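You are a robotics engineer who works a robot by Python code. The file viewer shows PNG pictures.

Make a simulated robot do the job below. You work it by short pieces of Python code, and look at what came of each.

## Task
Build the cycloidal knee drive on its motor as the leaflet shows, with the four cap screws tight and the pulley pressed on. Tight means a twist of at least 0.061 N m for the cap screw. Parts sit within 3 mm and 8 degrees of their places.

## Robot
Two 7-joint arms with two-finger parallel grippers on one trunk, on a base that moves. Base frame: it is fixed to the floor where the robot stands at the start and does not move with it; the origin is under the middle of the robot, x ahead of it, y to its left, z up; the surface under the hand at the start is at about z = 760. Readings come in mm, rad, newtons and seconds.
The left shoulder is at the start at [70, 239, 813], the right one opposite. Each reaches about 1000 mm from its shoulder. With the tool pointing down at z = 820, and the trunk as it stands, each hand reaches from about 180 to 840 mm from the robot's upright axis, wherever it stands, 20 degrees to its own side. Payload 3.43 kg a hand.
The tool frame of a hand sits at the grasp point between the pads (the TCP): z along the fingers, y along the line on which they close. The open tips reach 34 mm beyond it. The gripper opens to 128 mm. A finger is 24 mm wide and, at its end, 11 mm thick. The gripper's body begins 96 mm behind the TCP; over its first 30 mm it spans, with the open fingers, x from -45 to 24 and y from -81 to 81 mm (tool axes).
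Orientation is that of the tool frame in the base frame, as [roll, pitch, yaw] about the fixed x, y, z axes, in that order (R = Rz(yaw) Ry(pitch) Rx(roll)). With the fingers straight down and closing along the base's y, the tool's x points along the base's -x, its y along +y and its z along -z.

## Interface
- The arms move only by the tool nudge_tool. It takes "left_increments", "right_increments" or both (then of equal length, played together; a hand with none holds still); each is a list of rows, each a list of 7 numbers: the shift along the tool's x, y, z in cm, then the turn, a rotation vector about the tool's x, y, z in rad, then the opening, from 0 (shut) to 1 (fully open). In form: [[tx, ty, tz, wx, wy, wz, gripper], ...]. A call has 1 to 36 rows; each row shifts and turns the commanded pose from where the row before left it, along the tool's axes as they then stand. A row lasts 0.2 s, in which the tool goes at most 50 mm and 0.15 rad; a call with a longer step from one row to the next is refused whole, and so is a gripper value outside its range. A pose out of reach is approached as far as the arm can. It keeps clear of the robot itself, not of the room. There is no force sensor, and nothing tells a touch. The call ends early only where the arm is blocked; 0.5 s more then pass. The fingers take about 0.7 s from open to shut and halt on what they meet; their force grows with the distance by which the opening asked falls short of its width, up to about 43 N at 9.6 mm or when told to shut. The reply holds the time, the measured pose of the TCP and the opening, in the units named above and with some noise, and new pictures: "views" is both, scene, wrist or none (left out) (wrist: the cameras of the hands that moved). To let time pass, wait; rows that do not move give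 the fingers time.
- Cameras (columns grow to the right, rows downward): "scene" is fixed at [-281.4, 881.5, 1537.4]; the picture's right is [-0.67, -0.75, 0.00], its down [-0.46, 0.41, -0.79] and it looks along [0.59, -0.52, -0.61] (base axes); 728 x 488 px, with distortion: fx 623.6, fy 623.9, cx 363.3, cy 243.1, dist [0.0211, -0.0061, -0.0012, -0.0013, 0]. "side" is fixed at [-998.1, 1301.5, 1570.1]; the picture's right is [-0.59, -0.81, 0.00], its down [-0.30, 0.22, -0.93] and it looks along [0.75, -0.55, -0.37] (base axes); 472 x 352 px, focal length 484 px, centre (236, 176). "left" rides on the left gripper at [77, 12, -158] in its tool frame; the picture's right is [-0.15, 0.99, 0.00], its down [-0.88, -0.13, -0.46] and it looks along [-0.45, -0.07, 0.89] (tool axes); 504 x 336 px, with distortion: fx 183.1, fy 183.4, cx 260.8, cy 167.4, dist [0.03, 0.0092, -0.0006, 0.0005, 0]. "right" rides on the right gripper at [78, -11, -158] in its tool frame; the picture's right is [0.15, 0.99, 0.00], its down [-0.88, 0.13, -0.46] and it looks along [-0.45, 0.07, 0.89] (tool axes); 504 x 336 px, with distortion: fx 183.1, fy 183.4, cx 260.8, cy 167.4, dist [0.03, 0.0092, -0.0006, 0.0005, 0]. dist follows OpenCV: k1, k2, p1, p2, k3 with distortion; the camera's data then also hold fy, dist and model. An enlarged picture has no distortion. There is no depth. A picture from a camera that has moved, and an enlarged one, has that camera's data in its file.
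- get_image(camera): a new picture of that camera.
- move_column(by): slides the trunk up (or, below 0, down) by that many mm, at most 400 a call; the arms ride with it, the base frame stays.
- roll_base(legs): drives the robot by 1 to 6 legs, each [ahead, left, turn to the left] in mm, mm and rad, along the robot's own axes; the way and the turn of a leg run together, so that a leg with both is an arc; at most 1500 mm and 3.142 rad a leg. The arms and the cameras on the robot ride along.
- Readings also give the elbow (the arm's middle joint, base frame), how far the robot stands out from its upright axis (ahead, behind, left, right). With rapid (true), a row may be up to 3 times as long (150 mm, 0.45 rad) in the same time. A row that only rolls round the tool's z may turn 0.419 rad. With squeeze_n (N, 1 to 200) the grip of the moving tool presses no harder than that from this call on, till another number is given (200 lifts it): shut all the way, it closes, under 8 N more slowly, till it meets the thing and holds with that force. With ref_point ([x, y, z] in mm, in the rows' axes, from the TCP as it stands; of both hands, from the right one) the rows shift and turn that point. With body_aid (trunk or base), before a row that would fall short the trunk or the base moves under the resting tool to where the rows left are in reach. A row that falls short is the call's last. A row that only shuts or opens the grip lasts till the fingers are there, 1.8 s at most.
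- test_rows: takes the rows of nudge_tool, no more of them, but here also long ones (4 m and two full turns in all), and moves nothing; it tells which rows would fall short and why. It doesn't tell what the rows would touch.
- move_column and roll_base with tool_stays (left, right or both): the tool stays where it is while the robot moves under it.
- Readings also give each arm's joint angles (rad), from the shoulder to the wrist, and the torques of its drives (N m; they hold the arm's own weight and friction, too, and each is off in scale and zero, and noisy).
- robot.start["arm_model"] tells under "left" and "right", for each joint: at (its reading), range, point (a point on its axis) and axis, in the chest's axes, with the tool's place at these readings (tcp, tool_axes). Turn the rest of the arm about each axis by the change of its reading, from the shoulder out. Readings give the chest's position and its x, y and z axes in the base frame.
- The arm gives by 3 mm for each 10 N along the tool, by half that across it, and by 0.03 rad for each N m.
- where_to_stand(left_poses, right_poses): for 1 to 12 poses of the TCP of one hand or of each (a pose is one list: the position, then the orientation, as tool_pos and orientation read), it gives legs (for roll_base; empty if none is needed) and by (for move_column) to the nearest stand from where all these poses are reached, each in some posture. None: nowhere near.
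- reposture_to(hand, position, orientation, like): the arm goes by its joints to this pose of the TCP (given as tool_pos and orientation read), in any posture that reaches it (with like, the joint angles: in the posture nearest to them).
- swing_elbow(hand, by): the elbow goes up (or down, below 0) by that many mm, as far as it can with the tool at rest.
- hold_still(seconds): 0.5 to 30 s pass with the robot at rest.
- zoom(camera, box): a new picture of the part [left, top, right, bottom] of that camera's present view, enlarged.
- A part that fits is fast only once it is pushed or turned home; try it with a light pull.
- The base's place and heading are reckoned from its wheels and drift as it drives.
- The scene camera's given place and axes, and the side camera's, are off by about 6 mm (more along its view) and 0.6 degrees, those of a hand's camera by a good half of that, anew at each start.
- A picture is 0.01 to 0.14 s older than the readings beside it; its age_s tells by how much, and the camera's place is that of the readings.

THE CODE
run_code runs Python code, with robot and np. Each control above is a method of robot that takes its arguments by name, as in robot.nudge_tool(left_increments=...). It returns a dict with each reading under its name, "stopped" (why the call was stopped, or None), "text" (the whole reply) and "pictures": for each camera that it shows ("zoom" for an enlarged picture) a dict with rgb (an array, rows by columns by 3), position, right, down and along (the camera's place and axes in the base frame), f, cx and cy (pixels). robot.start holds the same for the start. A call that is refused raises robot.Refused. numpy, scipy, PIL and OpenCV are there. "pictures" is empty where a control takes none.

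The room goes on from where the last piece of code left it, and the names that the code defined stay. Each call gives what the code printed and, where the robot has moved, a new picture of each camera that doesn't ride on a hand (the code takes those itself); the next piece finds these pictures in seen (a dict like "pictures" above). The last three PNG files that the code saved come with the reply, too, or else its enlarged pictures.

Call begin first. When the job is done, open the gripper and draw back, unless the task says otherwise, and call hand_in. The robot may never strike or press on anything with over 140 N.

Request:
begin()

```text
The code runs in /workdir/runs/start0.
t: 0.0
left_tool_pos: [488.2, 542.6, 1043.1]
left_orientation: [-3.14, 0.001, -3.14]
left_grip_width: 128.1
left_joint angles: [-0.281, 2.409, 0.52, 1.059, 2.269, -2.0, -0.005]
left_joint torques: [14.79, 17.77, 5.75, -4.49, -0.12, -0.26, -0.16]
left_elbow: [189.3, 513.0, 1122.0]
right_tool_pos: [360.9, 36.9, 1135.8]
right_orientation: [-3.14, -0.001, -3.141]
right_grip_width: 128.3
right_joint angles: [2.717, 0.073, -1.667, 1.114, -0.48, 2.009, -1.894]
right_joint torques: [12.87, 5.7, 4.23, -6.84, -0.01, -0.02, -0.05]
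right_elbow: [248.3, -236.6, 1205.7]
trunk travel left (down, up): [-294.0, 646.0]
robot x, y, heading: [2.2, -0.8, 0.001]
stands out: [534.0, 299.0, 624.0, 312.0]
chest position: [2.2, 0.5, 812.3]
chest axes: [[1.0, 0.0, -0.0027], [0.0, 1.0, -0.0018], [0.0027, 0.0018, 1.0]]
at 0 s; pictures: scene, side
```

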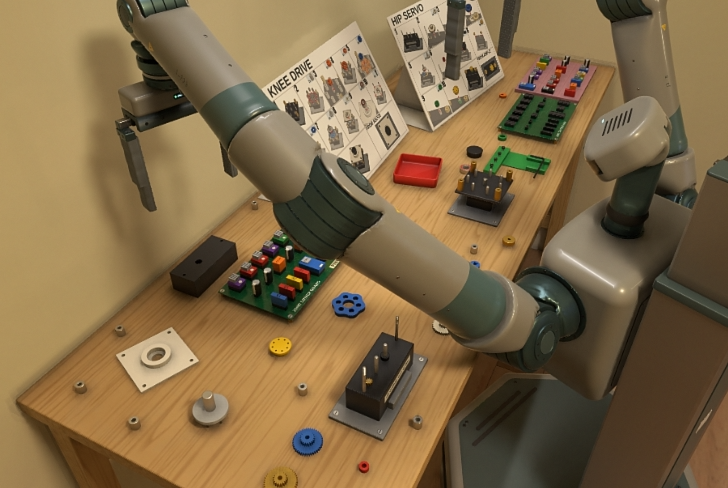

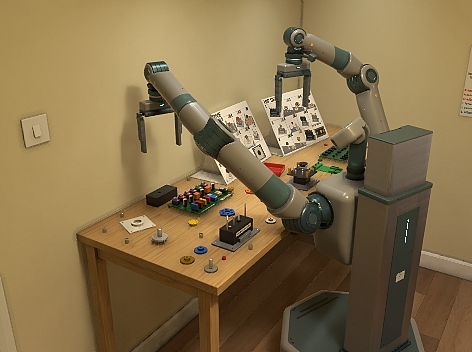

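```python
from PIL import Image
import cv2, json
print(robot.start.keys())
print(robot.start['arm_model'])
def save(p,name,scale=1):
    im=Image.fromarray(p['rgb'])
    if scale!=1: im=im.resize((int(im.width*scale),int(im.height*scale)),Image.LANCZOS)
    im.save(name)
l=robot.get_image(camera='left'); r=robot.get_image(camera='right')
print(l['text'])
save(l['pictures']['left'],'l.png',2); save(r['pictures']['right'],'r.png',2)
z=robot.zoom(camera='scene',box=[250,10,430,190])
save(z['pictures']['zoom'],'z.png')
print({k:v for k,v in z['pictures']['zoom'].items() if k!='rgb'}, z['pictures']['zoom']['rgb'].shape)
```

```text
dict_keys(['stopped', 'text', 't', 'left_tool_pos', 'left_orientation', 'left_grip_width', 'left_joint angles', 'left_joint torques', 'left_elbow', 'right_tool_pos', 'right_orientation', 'right_grip_width', 'right_joint angles', 'right_joint torques', 'right_elbow', 'trunk travel left (down, up)', 'robot x, y, heading', 'stands out', 'chest position', 'chest axes', 'pictures', 'arm_model'])
{'left': {'at': [-0.2817, 2.40925, 0.52081, 1.05924, 2.26858, -2.00015, -0.00471], 'range': [[-1.15192, 2.96706], [-0.40143, 2.56563], [-2.56563, 2.56563], [0.03491, 2.51327], [-2.86234, 2.86234], [-2.00713, 2.00713], [-3.00197, 3.00197]], 'point': [[67.8, 161.8, 0.8], [67.8, 238.0, 1.0], [94.1, 323.7, 93.0], [185.7, 511.7, 310.4], [274.5, 537.1, 374.8], [482.2, 538.0, 471.0], [482.4, 538.1, 416.0]], 'axis': [[0.0, -1.0, -0.0018], [0.9613, 0.0005, -0.2754], [-0.2048, -0.6673, -0.7161], [0.3186, 0.6463, -0.6934], [-0.9073, -0.0039, -0.4206], [0.0056, -1.0, -0.0028], [-0.0047, -0.0028, 1.0]], 'slides': [False, False, False, False, False, False, False], 'tcp': [483.3, 538.7, 235.0], 'tool_axes': [[-1.0, -0.0009, -0.0047], [-0.0009, 1.0, 0.0028], [0.0047, 0.0028, -1.0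]]}, 'right': {'at': [2.71695, 0.0733, -1.66731, 1.113, -0.47944, 2.00887, -1.89386], 'range': [[-1.15192, 2.96706], [-0.40143, 2.56563], [-2.56563, 2.56563], [0.03491, 2.51327], [-2.86234, 2.86234], [-2.00713, 2.00713], [-3.00197, 3.00197]], 'point': [[67.8, -164.8, 0.2], [67.8, -240.9, 0.1], [120.3, -250.5, 117.0], [246.6, -240.6, 390.8], [287.7, -164.8, 463.1], [353.1, 31.5, 561.1], [353.4, 31.6, 506.1]], 'axis': [[0.0, -1.0, -0.0018], [0.9123, 0.0007, -0.4095], [0.4084, -0.0749, 0.9097], [-0.9052, 0.0953, 0.4142], [0.2861, 0.8573, 0.428], [-0.9481, 0.3179, -0.0031], [0.0043, 0.0031, -1.0]], 'slides': [False, False, False, False, False, False, False], 'tcp': [354.1, 32.2, 325.1], 'tool_axes': [[-1.0, 0.0004, -0.0043], [0.0004, 1.0, 0.0031], [0.0043, 0.0031, -1.0]]}}
taken
{'position': array([-281.4,  881.5, 1537.4]), 'right': array([-0.6652, -0.7467,  0.    ]), 'down': array([-0.4587,  0.4087, -0.789 ]), 'along': array([ 0.5892, -0.5248, -0.6144]), 'f': 1690.0, 'cx': 426.8, 'cy': 628.8, 'age_s': 0.101} (485, 728, 3)
at 0 s; pictures: l.png, r.png, z.png
```

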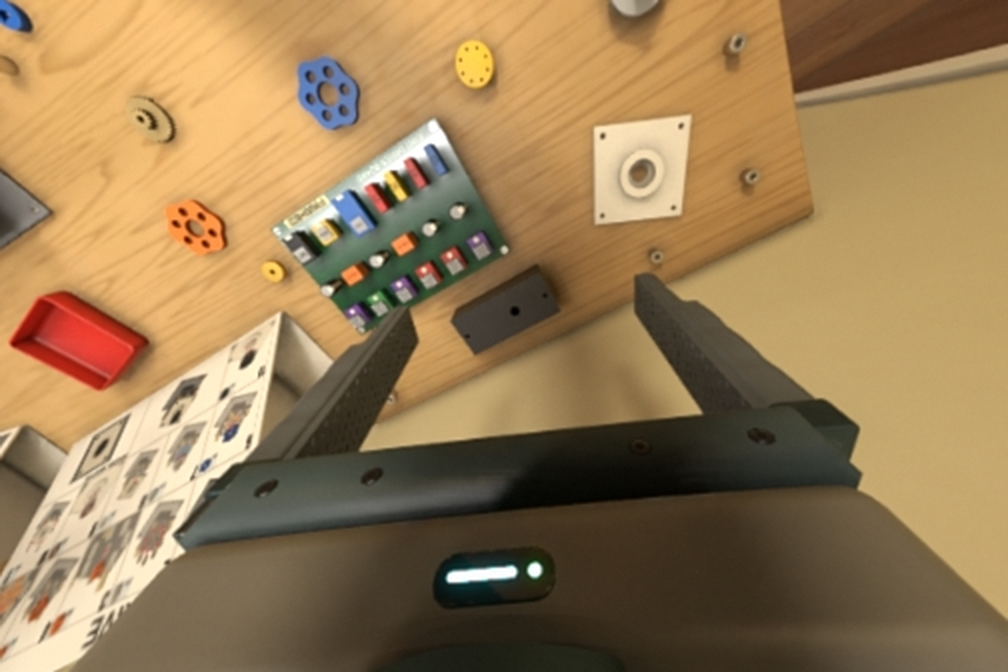

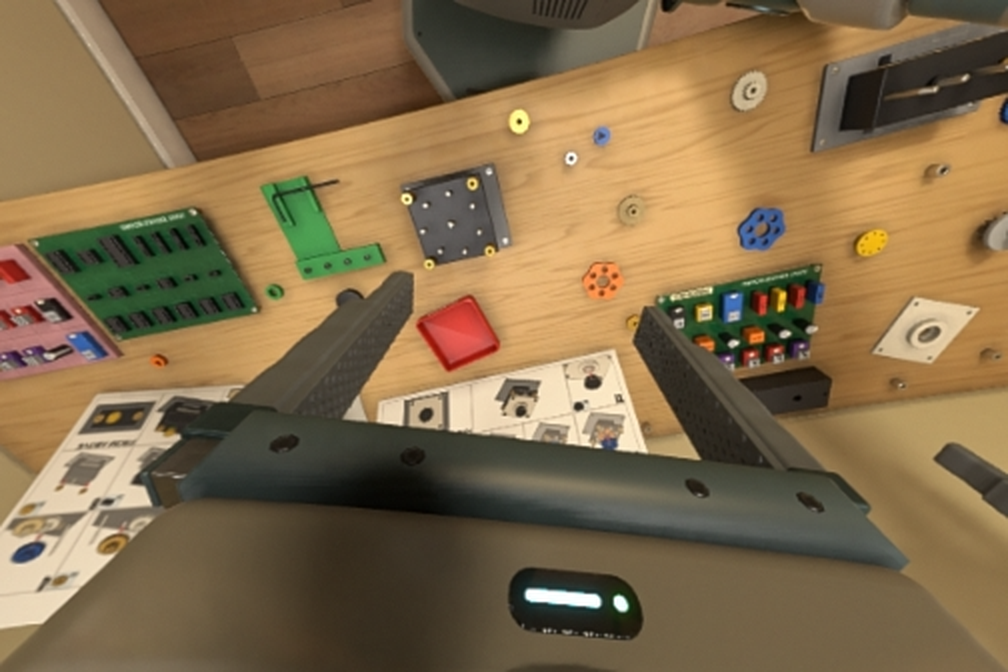

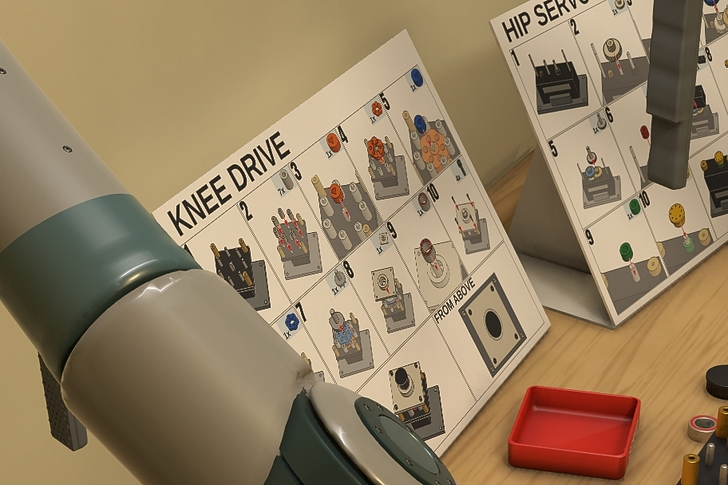

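```python
def zoom(cam,box,name=None):
    z=robot.zoom(camera=cam,box=[int(b) for b in box])['pictures']['zoom']
    if name: save(z,name)
    return z
z=zoom('scene',[290,40,410,120],'z1.png')
z=zoom('scene',[310,95,420,175],'z2.png')
z=zoom('scene',[430,130,560,230],'z3.png')
```

```text
at 0 s; pictures: z1.png, z2.png, z3.png
```

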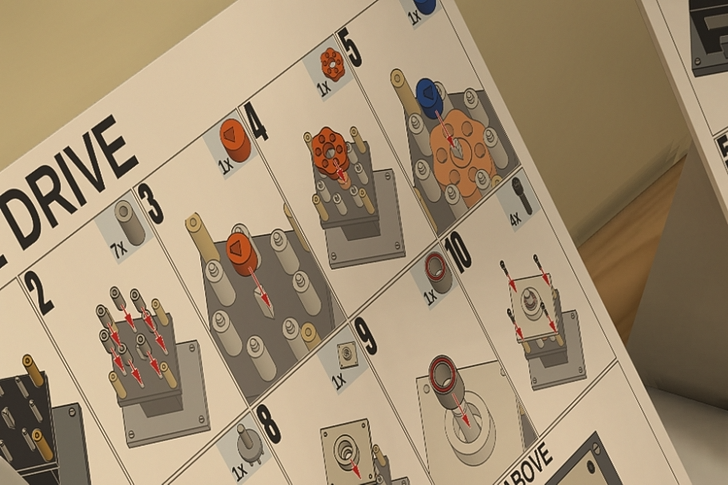

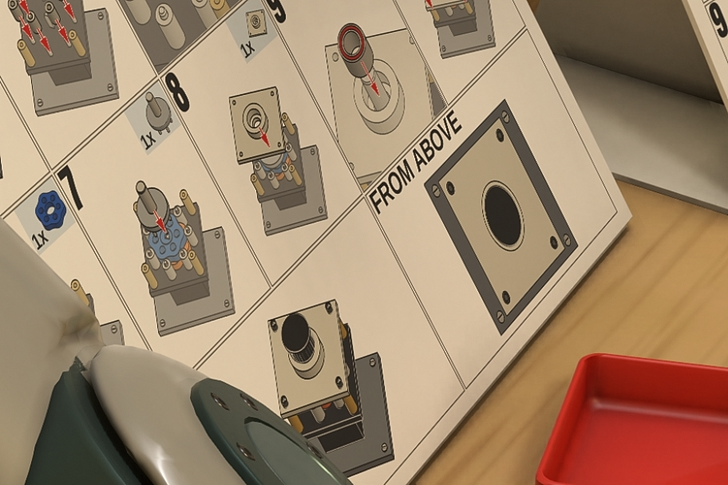

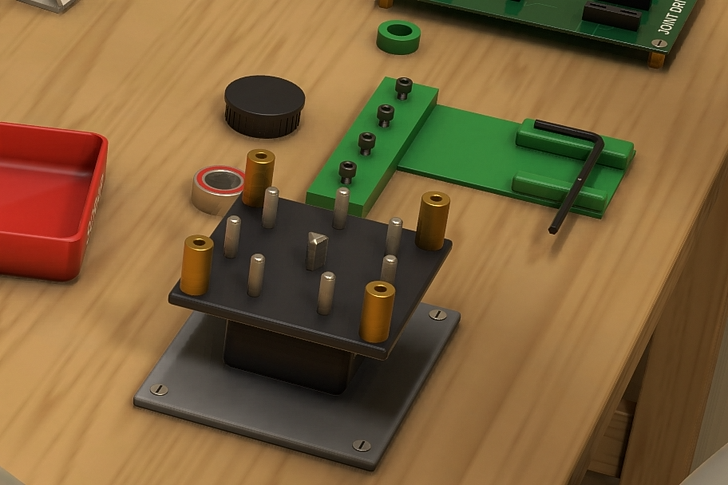

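```python
from scipy.spatial.transform import Rotation as Rot
import time
np.set_printoptions(precision=2,suppress=True,linewidth=160)
S={'last':robot.start}
def upd(r):
    if 'left_tool_pos' in r: S['last']=r
    return r
def pose(h,r=None):
    r=r or S['last']
    return np.array(r[h+'_tool_pos'],float), Rot.from_euler('xyz',r[h+'_orientation']).as_matrix()
def Rdown(yaw_deg=0,tilt=0):
    # yaw 0: tool x -> -X, y-> +Y ; tilt about tool y (deg)
    R0=np.diag([-1.,1,-1])
    return Rot.from_euler('z',yaw_deg,degrees=True).as_matrix()@R0@Rot.from_euler('y',tilt,degrees=True).as_matrix()
G={'left':1.0,'right':1.0}
def mkrows(p0,R0,wps,g,step=40,astep=0.13):
    rows=[];p=p0.copy();R=R0.copy()
    for (p1,R1) in wps:
        p1=np.array(p1,float)
        rv=Rot.from_matrix(R.T@R1).as_rotvec()
        n=max(1,int(np.ceil(np.linalg.norm(p1-p)/step)),int(np.ceil(np.linalg.norm(rv)/astep)))
        d=(p1-p)/n
        for i in range(n):
            t=R.T@d/10
            rows.append([*map(float,t),*map(float,rv/n),float(g)])
            R=R@Rot.from_rotvec(rv/n).as_matrix(); p=p+d
    return rows
def nud(h,rows,**kw):
    kw.setdefault('views','none')
    r=None
    for i in range(0,len(rows),36):
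        r=upd(robot.nudge_tool(**{h+'_increments':rows[i:i+36]},**kw))
        if r['stopped']: print('STOPPED',r['stopped']); break
    return r
p,R=pose('left')
rows=mkrows(p,R,[([400,560,1060],Rdown())],1.0)
print(robot.test_rows(left_increments=rows)['text'])
r=nud('left',rows)
print(r['text'])
for i in range(4):
    r=upd(robot.hold_still(seconds=0.5)); print(r['left_tool_pos'],r['left_orientation'],r['right_tool_pos'],r['right_orientation'])
```

```text
every row is in reach
t: 2.1
left_tool_pos: [398.5, 557.6, 1061.4]
left_orientation: [-3.139, 0.0, -3.142]
left_grip_width: 128.1
left_joint angles: [-0.005, 2.395, 0.295, 1.225, 2.337, -2.014, -0.031]
left_joint torques: [10.3, 18.91, 6.41, -4.93, 0.06, -0.15, -0.27]
left_elbow: [100.8, 523.0, 1132.8]
right_tool_pos: [360.7, 36.8, 1135.6]
right_orientation: [-3.138, -0.001, -3.141]
right_grip_width: 128.3
right_joint angles: [2.716, 0.073, -1.667, 1.112, -0.48, 2.011, -1.894]
right_joint torques: [12.95, 5.57, 4.11, -7.08, -0.02, 0.0, -0.08]
right_elbow: [250.4, -235.7, 1202.3]
left joints allow a turn about the tool's z of: [2.967, -3.142]
trunk travel left (down, up): [-294.0, 646.0]
robot x, y, heading: [2.2, -0.8, 0.001]
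stands out: [444.0, 299.0, 639.0, 312.0]
chest position: [1.8, 0.4, 812.2]
chest axes: [[1.0, 0.0, -0.0022], [0.0, 1.0, -0.0017], [0.0022, 0.0017, 1.0]]
[398.7, 557.7, 1061.4] [-3.139, 0.0, -3.14] [360.8, 37.0, 1135.6] [-3.138, -0.001, -3.141]
[398.4, 557.3, 1061.1] [-3.139, 0.0, -3.14] [360.8, 37.0, 1135.6] [-3.138, -0.001, -3.141]
[398.4, 557.3, 1061.1] [-3.139, 0.0, -3.142] [360.8, 37.0, 1135.6] [-3.138, -0.001, -3.141]
[398.4, 557.3, 1061.1] [-3.139, 0.0, -3.14] [360.8, 37.0, 1135.6] [-3.138, -0.001, -3.141]
at 4 s; pictures: scene, side
```

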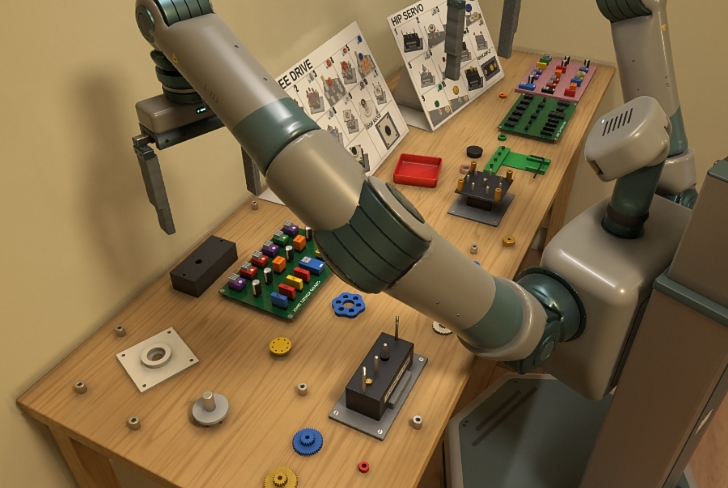

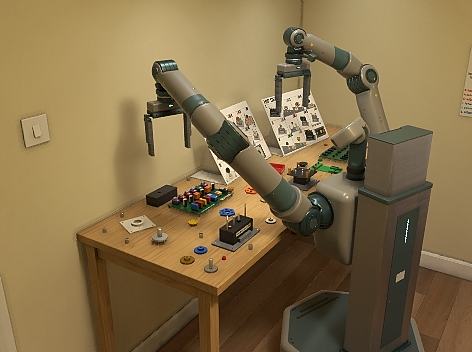

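```python
DIST={'scene':(623.6,623.9,363.3,243.1,[0.0211,-0.0061,-0.0012,-0.0013,0]),'hand':(183.1,183.4,260.8,167.4,[0.03,0.0092,-0.0006,0.0005,0])}
print({k:v for k,v in seen['scene'].items() if k!='rgb'})
print({k:v for k,v in l['pictures']['left'].items() if k!='rgb'})
def KD(p):
    K=np.array([[p['f'],0,p['cx']],[0,p.get('fy',p['f']),p['cy']],[0,0,1.]])
    D=np.array(p.get('dist',[0,0,0,0,0]),float)
    return K,D
def camR(p): return np.stack([p['right'],p['down'],p['along']],1)
def ray(p,u,v):
    K,D=KD(p)
    xy=cv2.undistortPoints(np.array([[[u,v]]],float),K,D)[0,0]
    d=camR(p)@np.array([xy[0],xy[1],1.]); return np.array(p['position'],float),d/np.linalg.norm(d)
def hit(p,u,v,z):
    o,d=ray(p,u,v); return o+d*(z-o[2])/d[2]
def proj(p,X):
    K,D=KD(p); X=np.atleast_2d(np.array(X,float))
    Xc=(X-p['position'])@camR(p)
    uv,_=cv2.projectPoints(Xc,np.zeros(3),np.zeros(3),K,D); return uv[:,0]
s=seen['scene']
for n,(u,v,z) in dict(motor=(485,186,810),cover=(157,357,765),hub=(210,410,765),bluedisc=(348,304,762),r1=(120,330,765),r2=(80,387,765),r3=(134,423,765),r4=(302,388,765),r5=(416,421,765),r6=(254,205,765),r7=(473,248,765),pulley=(474,151,770),bear=(464,168,765),key=(538,168,770),tray=(418,170,770),corner=(18,402,760),edge=(420,480,760),edge2=(600,85,760)).items():
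    print(n,hit(s,u,v,z))
r=upd(robot.move_column(by=300,tool_stays='both')); print(r['text'])
```

```text
{'position': array([-281.4,  881.5, 1537.4]), 'right': array([-0.67, -0.75,  0.  ]), 'down': array([-0.46,  0.41, -0.79]), 'along': array([ 0.59, -0.52, -0.61]), 'f': 623.6, 'cx': 363.3, 'cy': 243.1, 'fy': 623.9, 'dist': array([ 0.02, -0.01, -0.  , -0.  ,  0.  ]), 'model': 'radial', 'age_s': 0.103}
{'position': array([ 412.5,  553. , 1202. ]), 'right': array([ 0.15,  0.99, -0.  ]), 'down': array([ 0.88, -0.13,  0.45]), 'along': array([ 0.45, -0.07, -0.89]), 'f': 183.1, 'cx': 260.8, 'cy': 167.4, 'fy': 183.4, 'dist': array([ 0.03,  0.01, -0.  ,  0.  ,  0.  ]), 'model': 'radial', 'age_s': 0.087}
motor [391.1  -67.96 810.  ]
cover [457.15 673.36 765.  ]
hub [308.15 663.6  765.  ]
bluedisc [347.44 358.24 762.  ]
r1 [554.79 691.55 765.  ]
r2 [479.87 790.38 765.  ]
r3 [362.1 758.2 765. ]
r4 [249.35 536.05 765.  ]
r5 [ 88.79 447.6  765.  ]
r6 [719.11 309.97 765.  ]
r7 [301.74  68.88 765.  ]
pulley [ 548.72 -223.96  770.  ]
bear [ 516.93 -150.99  765.  ]
key [ 395.13 -274.57  770.  ]
tray [577.94 -56.59 770.  ]
corner [519.03 870.63 760.  ]
edge [ 20.5 509.  760. ]
edge2 [ 566.67 -822.37  760.  ]
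t: 9.0
left_tool_pos: [398.4, 558.3, 1059.5]
left_orientation: [-3.14, -0.005, -3.14]
left_grip_width: 128.1
left_joint angles: [0.206, 1.979, -0.054, 1.944, 2.002, -1.574, 0.323]
left_joint torques: [9.31, 21.86, 9.18, -2.97, -0.16, -0.23, -0.08]
left_elbow: [66.9, 633.3, 1281.6]
right_tool_pos: [359.6, 36.1, 1133.9]
right_orientation: [-3.138, -0.001, -3.141]
right_grip_width: 128.3
right_joint angles: [2.529, 0.197, -1.817, 2.002, -0.682, 1.243, -1.616]
right_joint torques: [14.83, 3.45, 5.7, -6.85, -0.07, -0.14, -0.02]
right_elbow: [323.7, -293.6, 1454.0]
trunk travel left (down, up): [-594.0, 346.0]
robot x, y, heading: [2.2, -0.8, 0.001]
stands out: [449.0, 299.0, 717.0, 362.0]
chest position: [3.0, 1.1, 1112.3]
chest axes: [[1.0, 0.0, -0.0024], [0.0, 1.0, -0.0021], [0.0024, 0.0021, 1.0]]
at 9 s; pictures: scene, side
```

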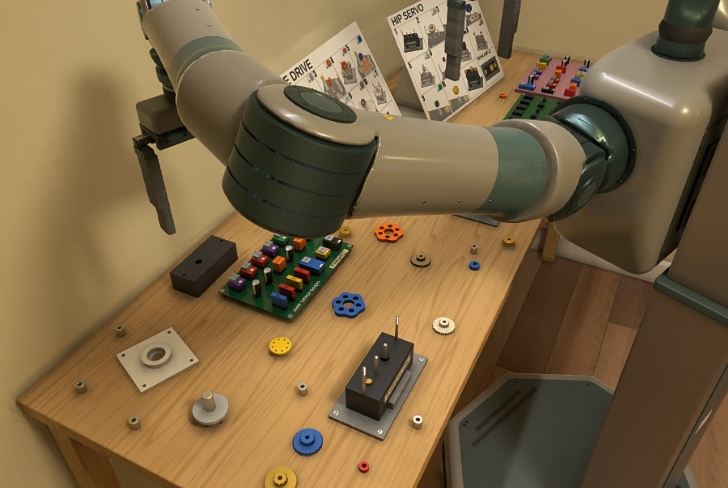

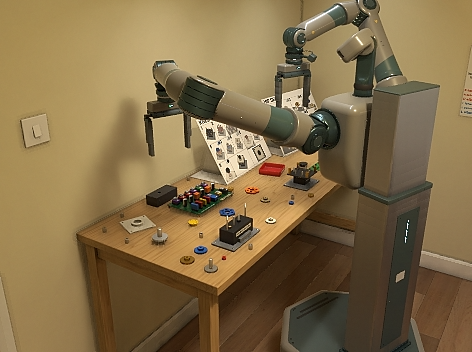

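```python
def tri(obs):
    A=np.zeros((3,3));b=np.zeros(3)
    for (p,u,v) in obs:
        o,d=ray(p,u,v); M=np.eye(3)-np.outer(d,d); A+=M; b+=M@o
    X=np.linalg.solve(A,b)
    return X,[np.linalg.norm(proj(p,X)[0]-[u,v]).round(2) for p,u,v in obs]
s0=robot.start['pictures']['scene']; sd0=robot.start['pictures']['side']
print('BR',hit(s0,409,132,762),'TR',tri([(s0,356,21),(sd0,245,101)]),'TL',tri([(s0,262,89),(sd0,190,119)]))
rp=r0=None
rp=robot.get_image(camera='right')['pictures']['right']
print(hit(rp,308,175,762),hit(rp,189,201,762))
lp=l['pictures']['left']; print(hit(lp,141,156,762))
```

```text
BR [ 736.02 -185.22  762.  ] TR (array([ 891.71, -137.19, 1019.73]), [np.float64(0.99), np.float64(0.42)]) TL (array([ 659.81,  308.85, 1050.34]), [np.float64(6.48), np.float64(2.86)])
[556.73 224.55 762.  ] [ 722.43 -170.12  762.  ]
[556.65 217.89 762.  ]
at 9 s; pictures: none, as the robot has not moved
```

```python
def go(h,wps,g=None,step=40,astep=0.13,test=True,**kw):
    if g is not None: G[h]=g
    p,R=pose(h)
    rows=mkrows(p,R,wps,G[h],step,astep)
    if test:
        t=robot.test_rows(**{h+'_increments':rows[:36]})['text']
        if 'every row is in reach' not in t:
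            print('TEST:',t); return None
    return nud(h,rows,**kw)
r=go('right',[([615,10,1060],Rdown(22.5,-55))])
print(r['text'])
rp=robot.get_image(camera='right')['pictures']['right']; save(rp,'r.png',2)
```

```text
t: 12.0
left_tool_pos: [398.3, 558.2, 1060.6]
left_orientation: [-3.14, -0.003, -3.14]
left_grip_width: 128.1
left_joint angles: [0.208, 1.977, -0.056, 1.944, 2.002, -1.574, 0.321]
left_joint torques: [8.16, 22.77, 9.41, -4.01, -0.17, -0.21, -0.15]
left_elbow: [67.6, 633.2, 1284.4]
right_tool_pos: [615.8, 8.7, 1063.4]
right_orientation: [3.14, 0.964, -2.756]
right_grip_width: 128.3
right_joint angles: [2.335, 0.305, -2.196, 2.208, -2.335, 0.887, -1.187]
right_joint torques: [20.25, 1.04, 6.81, -4.72, -0.57, 0.47, -0.08]
right_elbow: [383.6, -342.1, 1385.3]
right joints allow a turn about the tool's z of: [5.411, -2.269]
trunk travel left (down, up): [-594.0, 346.0]
robot x, y, heading: [2.2, -0.8, 0.001]
stands out: [675.0, 299.0, 717.0, 421.0]
chest position: [3.2, 2.4, 1112.3]
chest axes: [[1.0, 0.0, -0.0028], [0.0, 1.0, -0.0017], [0.0028, 0.0017, 1.0]]
at 12 s; pictures: scene, side, r.png
```

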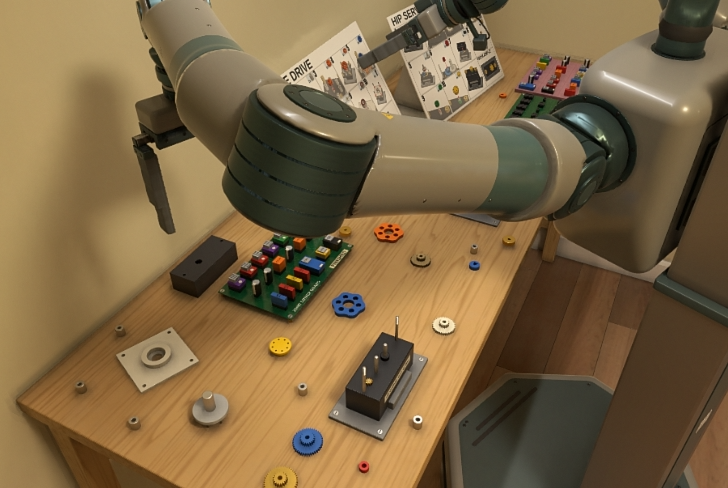

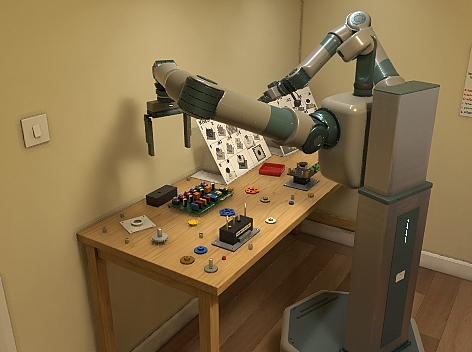

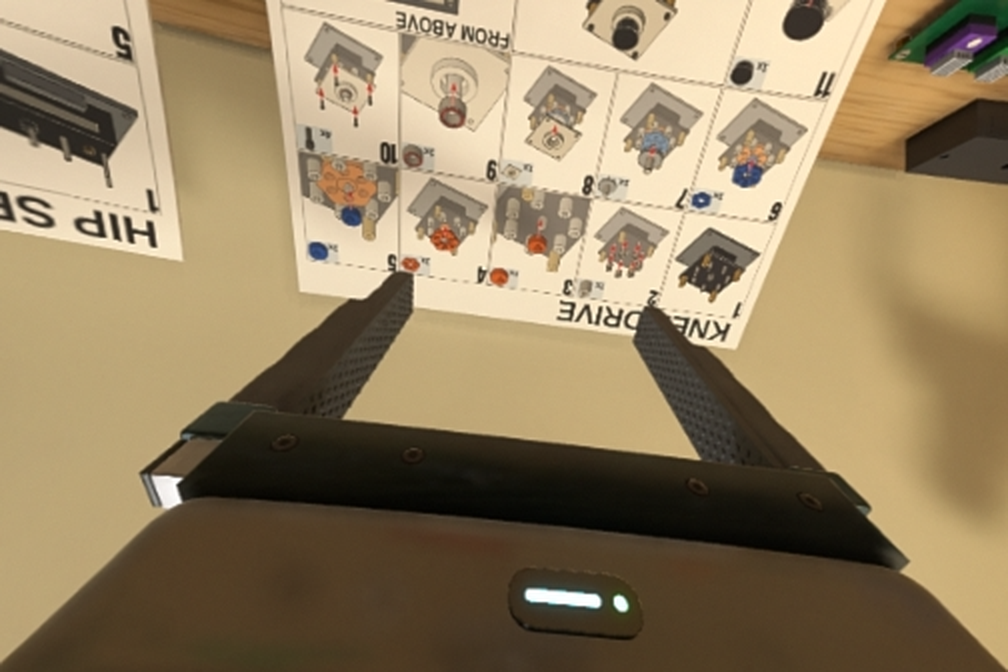

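```python
def zs(cam,box,name,rot=False,scale=1):
    z=zoom(cam,box)
    im=Image.fromarray(z['rgb'])
    if rot: im=im.rotate(180)
    if scale!=1: im=im.resize((int(im.width*scale),int(im.height*scale)),Image.LANCZOS)
    im.save(name); return z
z=zs('right',[290,90,392,158],'z1.png',True,2); print(z['rgb'].shape,z['f'])
z=zs('right',[215,85,305,150],'z2.png',True,2)
z=zs('right',[148,72,248,140],'z3.png',True,2)
```

```text
(332, 504, 3) 899.6
at 12 s; pictures: z1.png, z2.png, z3.png
```

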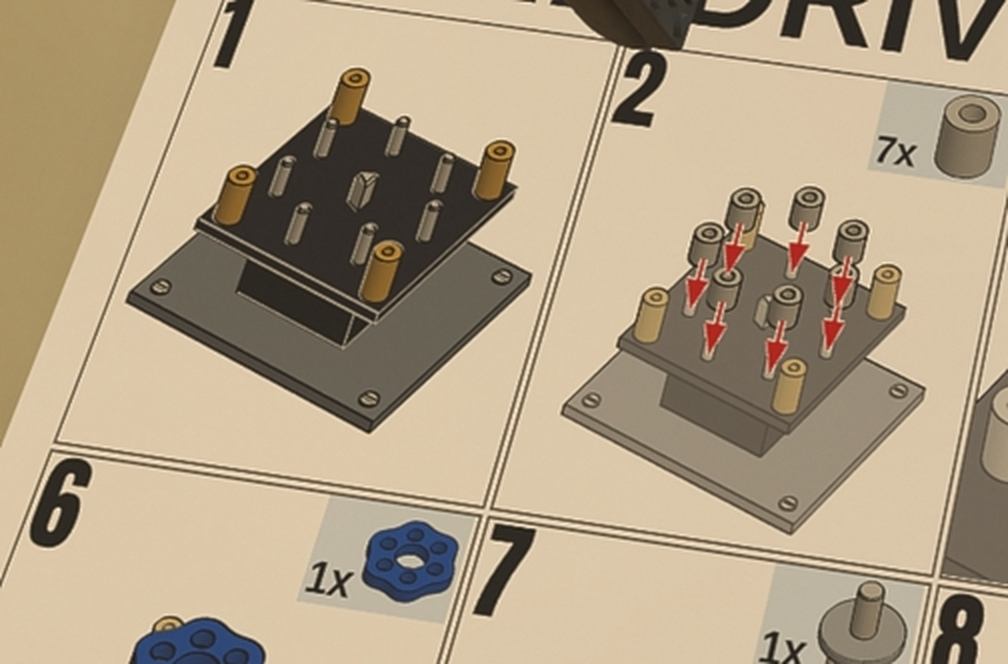

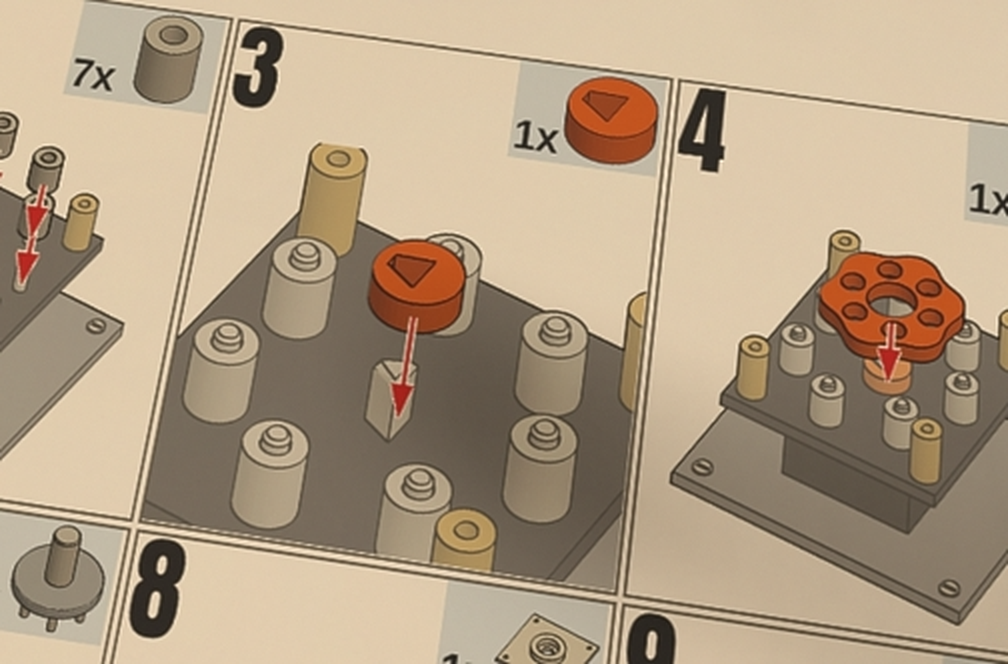

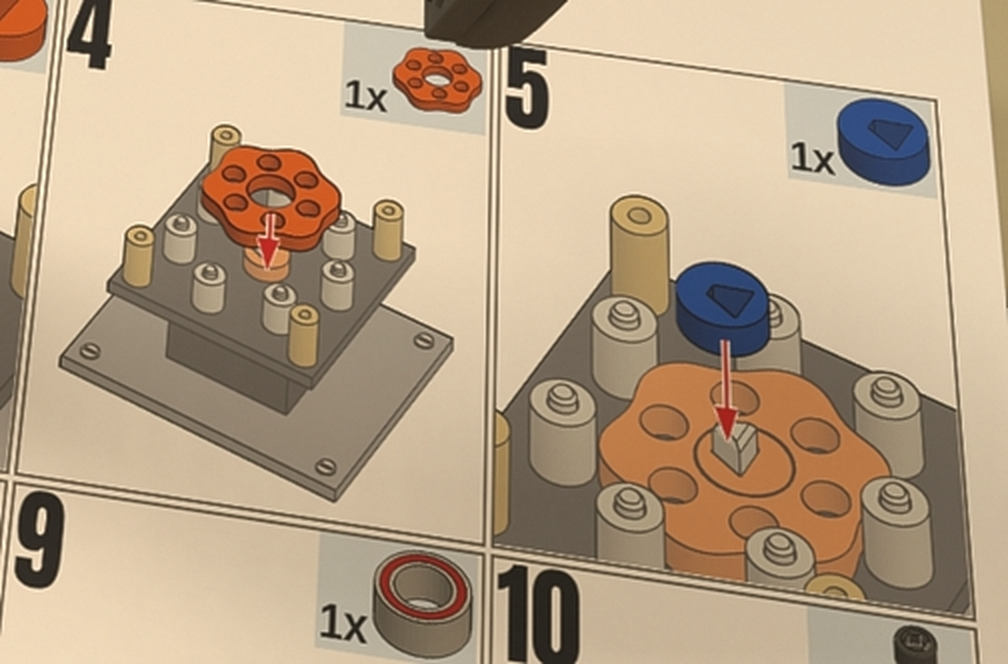

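```python
z=zs('right',[300,38,410,112],'z1.png',True,2)
z=zs('right',[200,15,315,95],'z2.png',True,2)
z=zs('right',[135,5,245,85],'z3.png',True,2)
```

```text
at 12 s; pictures: z1.png, z2.png, z3.png
```

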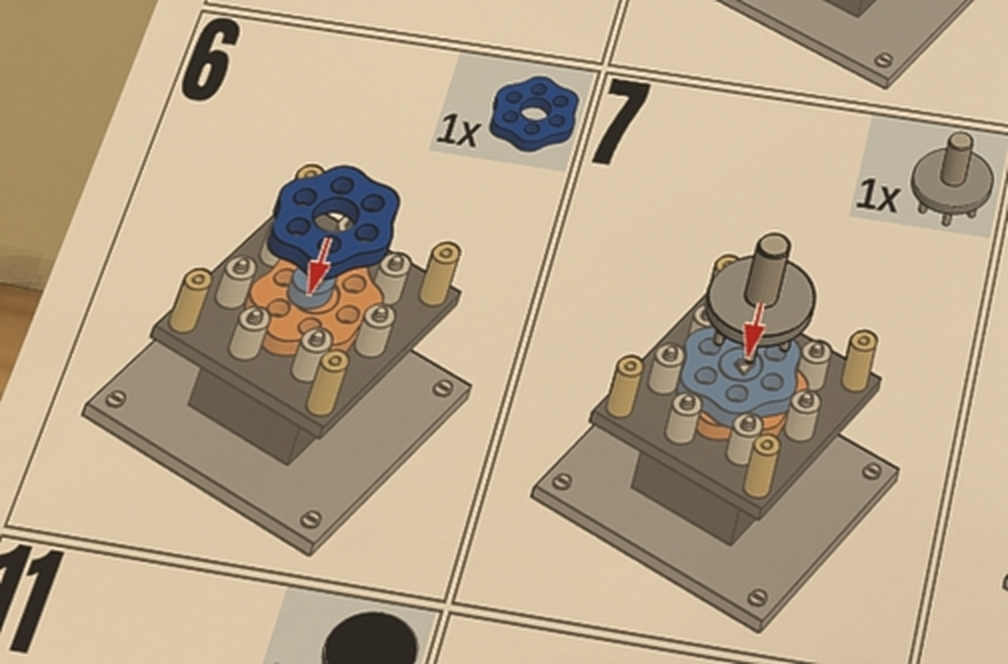

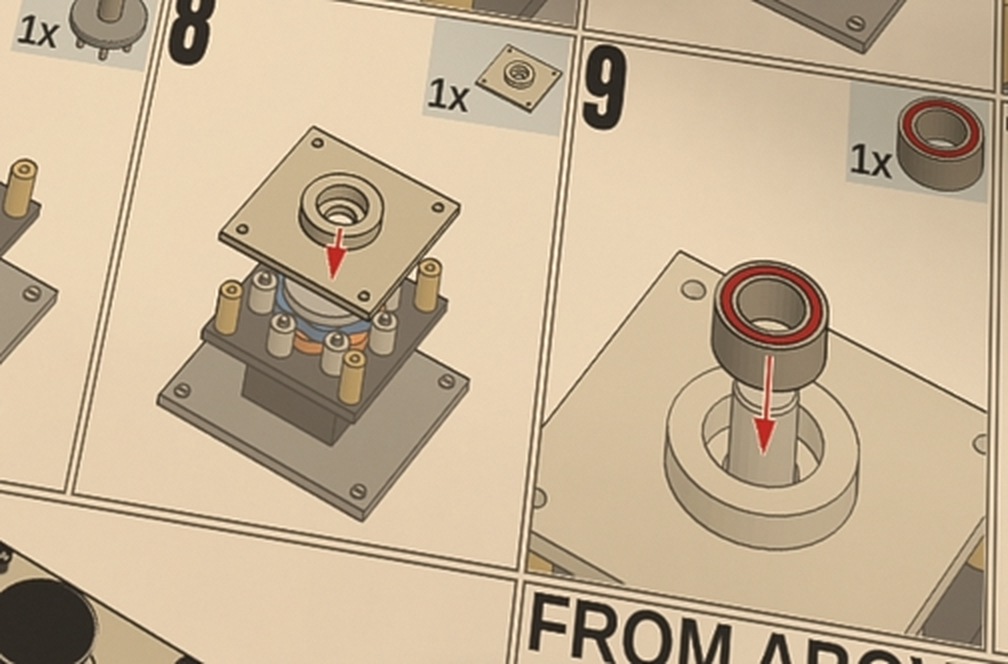

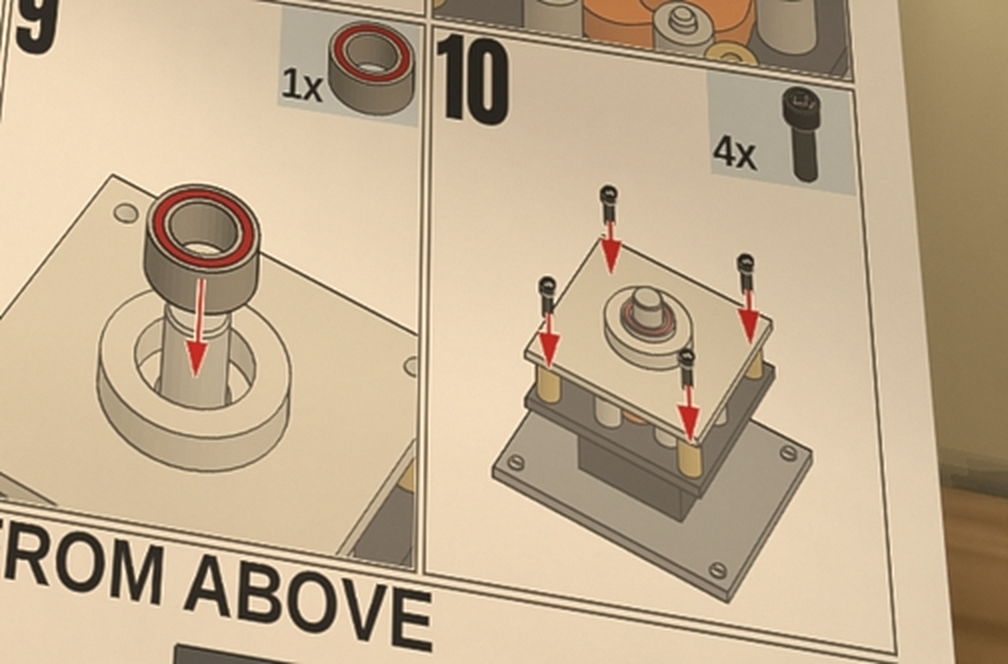

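```python
r=go('right',[([600,10,1000],Rdown(22.5,-42))])
rp=robot.get_image(camera='right')['pictures']['right']; save(rp,'r.png',2)
z=zs('right',[280,15,440,120],'z1.png',True,2)
z=zs('right',[130,0,290,105],'z2.png',True,2)
```

```text
at 13 s; pictures: scene, side, r.png, z1.png, z2.png
```

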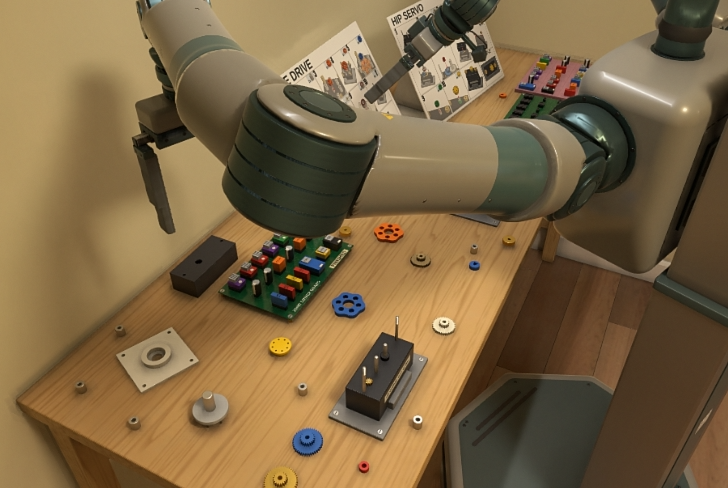

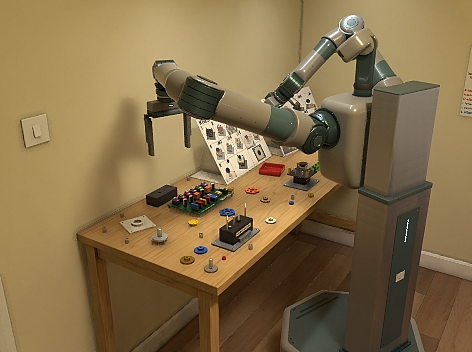

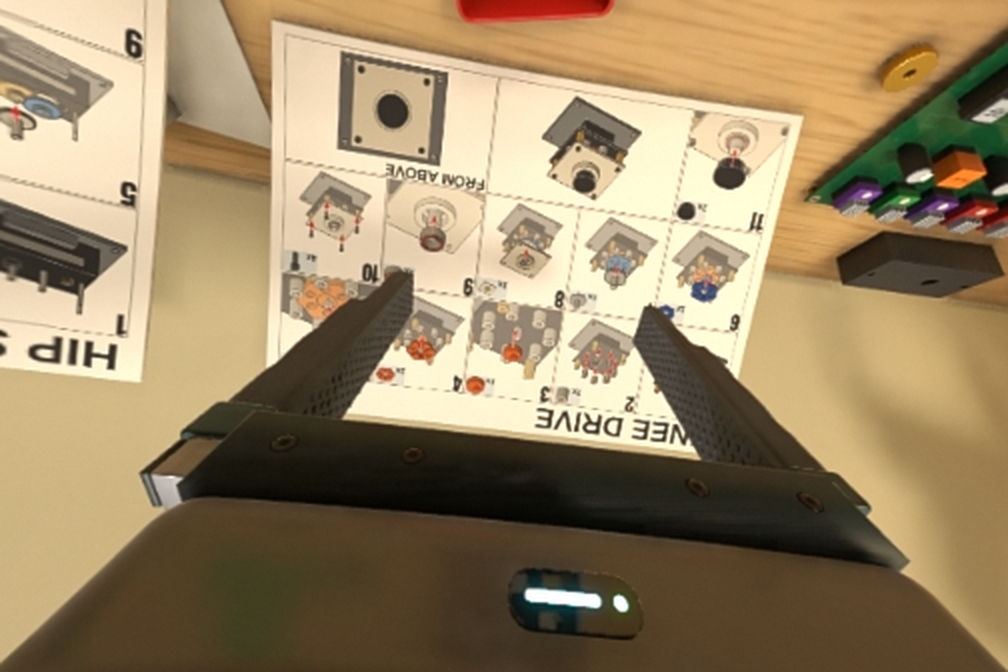

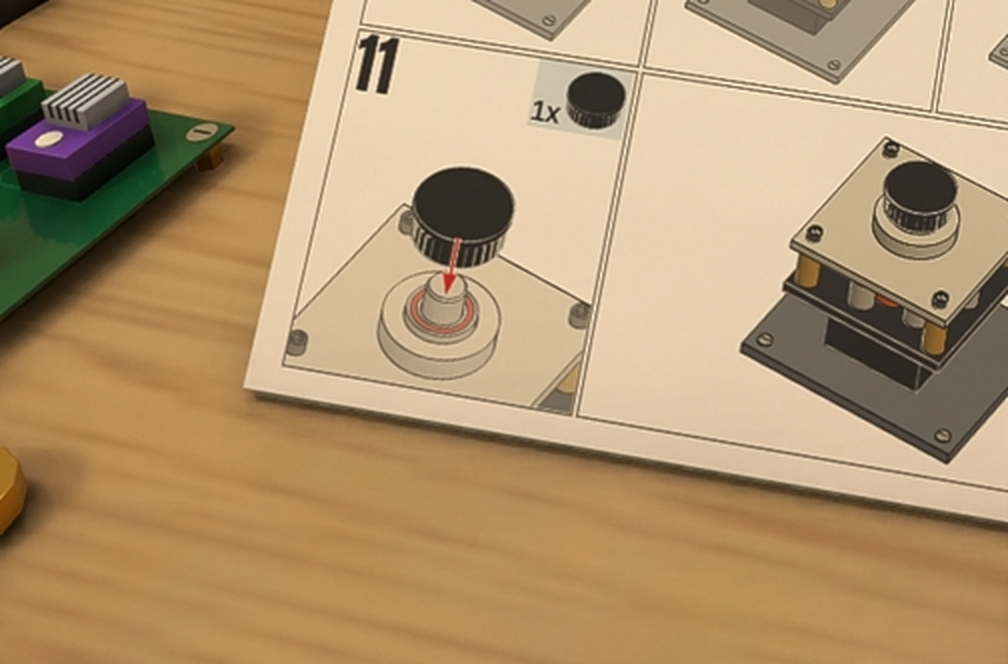

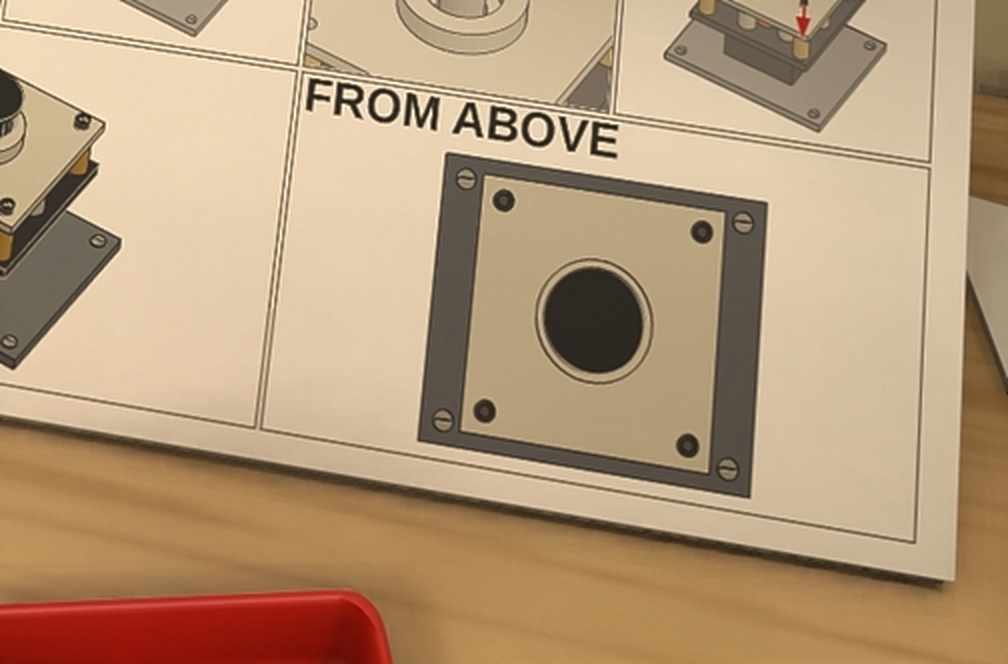

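```python
r=go('right',[([500,-40,1030],Rdown(22.5,-15)),([450,-100,960],Rdown(22.5,0))])
print(r['text'])
rp=robot.get_image(camera='right')['pictures']['right']; save(rp,'r.png',2)
```

```text
t: 15.2
left_tool_pos: [398.2, 558.5, 1060.4]
left_orientation: [-3.14, -0.003, -3.14]
left_grip_width: 128.1
left_joint angles: [0.209, 1.977, -0.058, 1.944, 2.0, -1.574, 0.319]
left_joint torques: [8.61, 23.04, 9.86, -3.95, -0.02, -0.23, -0.13]
left_elbow: [69.1, 633.8, 1283.9]
right_tool_pos: [450.9, -100.7, 958.6]
right_orientation: [-3.141, 0.001, -2.745]
right_grip_width: 128.3
right_joint angles: [2.276, 0.428, -2.171, 2.211, -1.154, 1.021, -2.07]
right_joint torques: [19.4, -1.39, 6.48, -3.89, -0.1, 0.06, -0.06]
right_elbow: [388.8, -394.2, 1357.0]
right joints allow a turn about the tool's z of: [5.411, -1.047]
trunk travel left (down, up): [-594.0, 346.0]
robot x, y, heading: [2.2, -0.8, 0.001]
stands out: [499.0, 299.0, 717.0, 470.0]
chest position: [3.3, 2.7, 1114.1]
chest axes: [[1.0, 0.0, -0.0027], [0.0, 1.0, -0.0017], [0.0027, 0.0017, 1.0]]
at 15 s; pictures: scene, side, r.png
```

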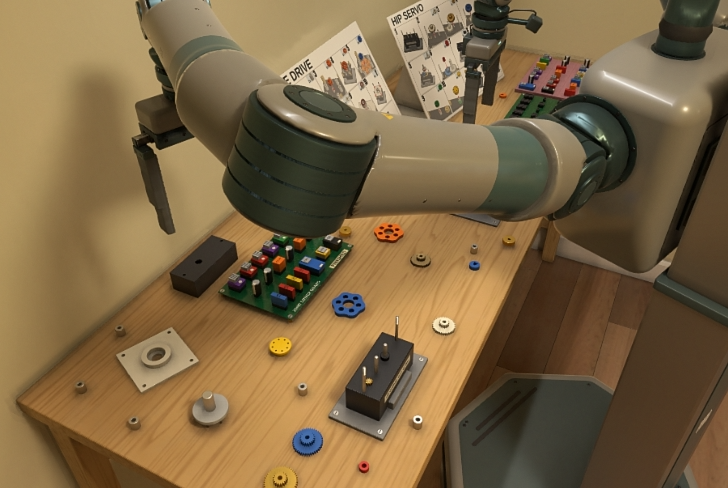

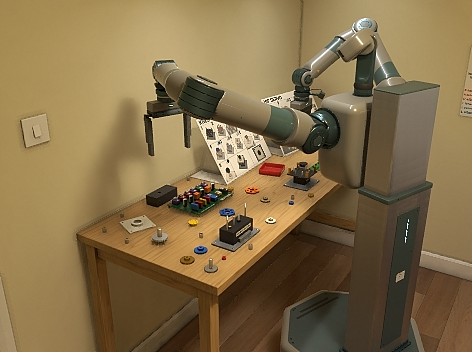

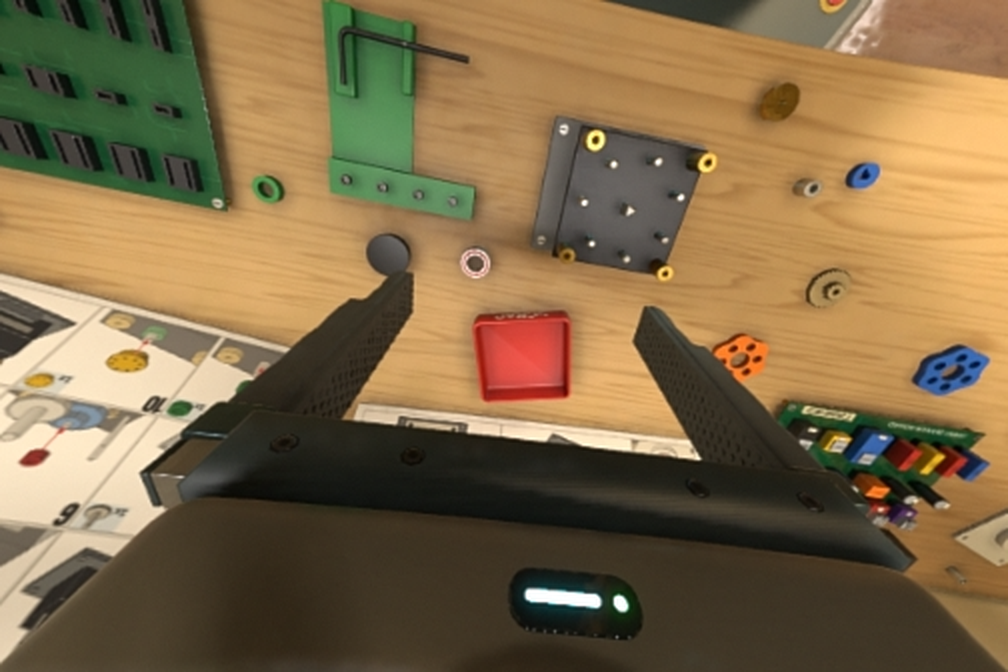

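```python
def look(cam,X,half=42,name=None,scale=2,base=None,rot=False):
    # zoom of half-width 'half' px around the projection of X
    p=base or robot.get_image(camera=cam)['pictures'][cam]
    u,v=proj(p,X)[0]; H,W=p['rgb'].shape[:2]
    hw=half; hh=half*H/W
    u=np.clip(u,hw,W-hw); v=np.clip(v,hh,H-hh)
    rr=robot.zoom(camera=cam,box=[int(round(u-hw)),int(round(v-hh)),int(round(u+hw)),int(round(v+hh))])
    z=rr['pictures']['zoom']
    if name:
        im=Image.fromarray(z['rgb'])
        if rot: im=im.rotate(180)
        im.resize((int(im.width*scale),int(im.height*scale)),Image.LANCZOS).save(name)
    return z
z1=look('right',[391,-68,815],60,'z1.png')
print({k:v for k,v in z1.items() if k!='rgb'})
z2=look('right',[430,-240,770],75,'z2.png')
z3=look('right',[300,90,765],45,'z3.png')
rr=robot.zoom(camera='right',box=[0,0,84,56]); print(rr.keys(), rr['text'])
```

```text
{'position': array([ 383.1, -139.9, 1117. ]), 'right': array([-0.52,  0.86, -0.  ]), 'down': array([0.76, 0.46, 0.46]), 'along': array([ 0.39,  0.24, -0.89]), 'f': 769.9, 'cx': 101.8, 'cy': 424.7, 'age_s': 0.104}
dict_keys(['stopped', 'text', '6.04 times; it has an f, cx and cy of its own', 'pictures']) 6.04 times; it has an f, cx and cy of its own
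at 15 s; pictures: z1.png, z2.png, z3.png
```

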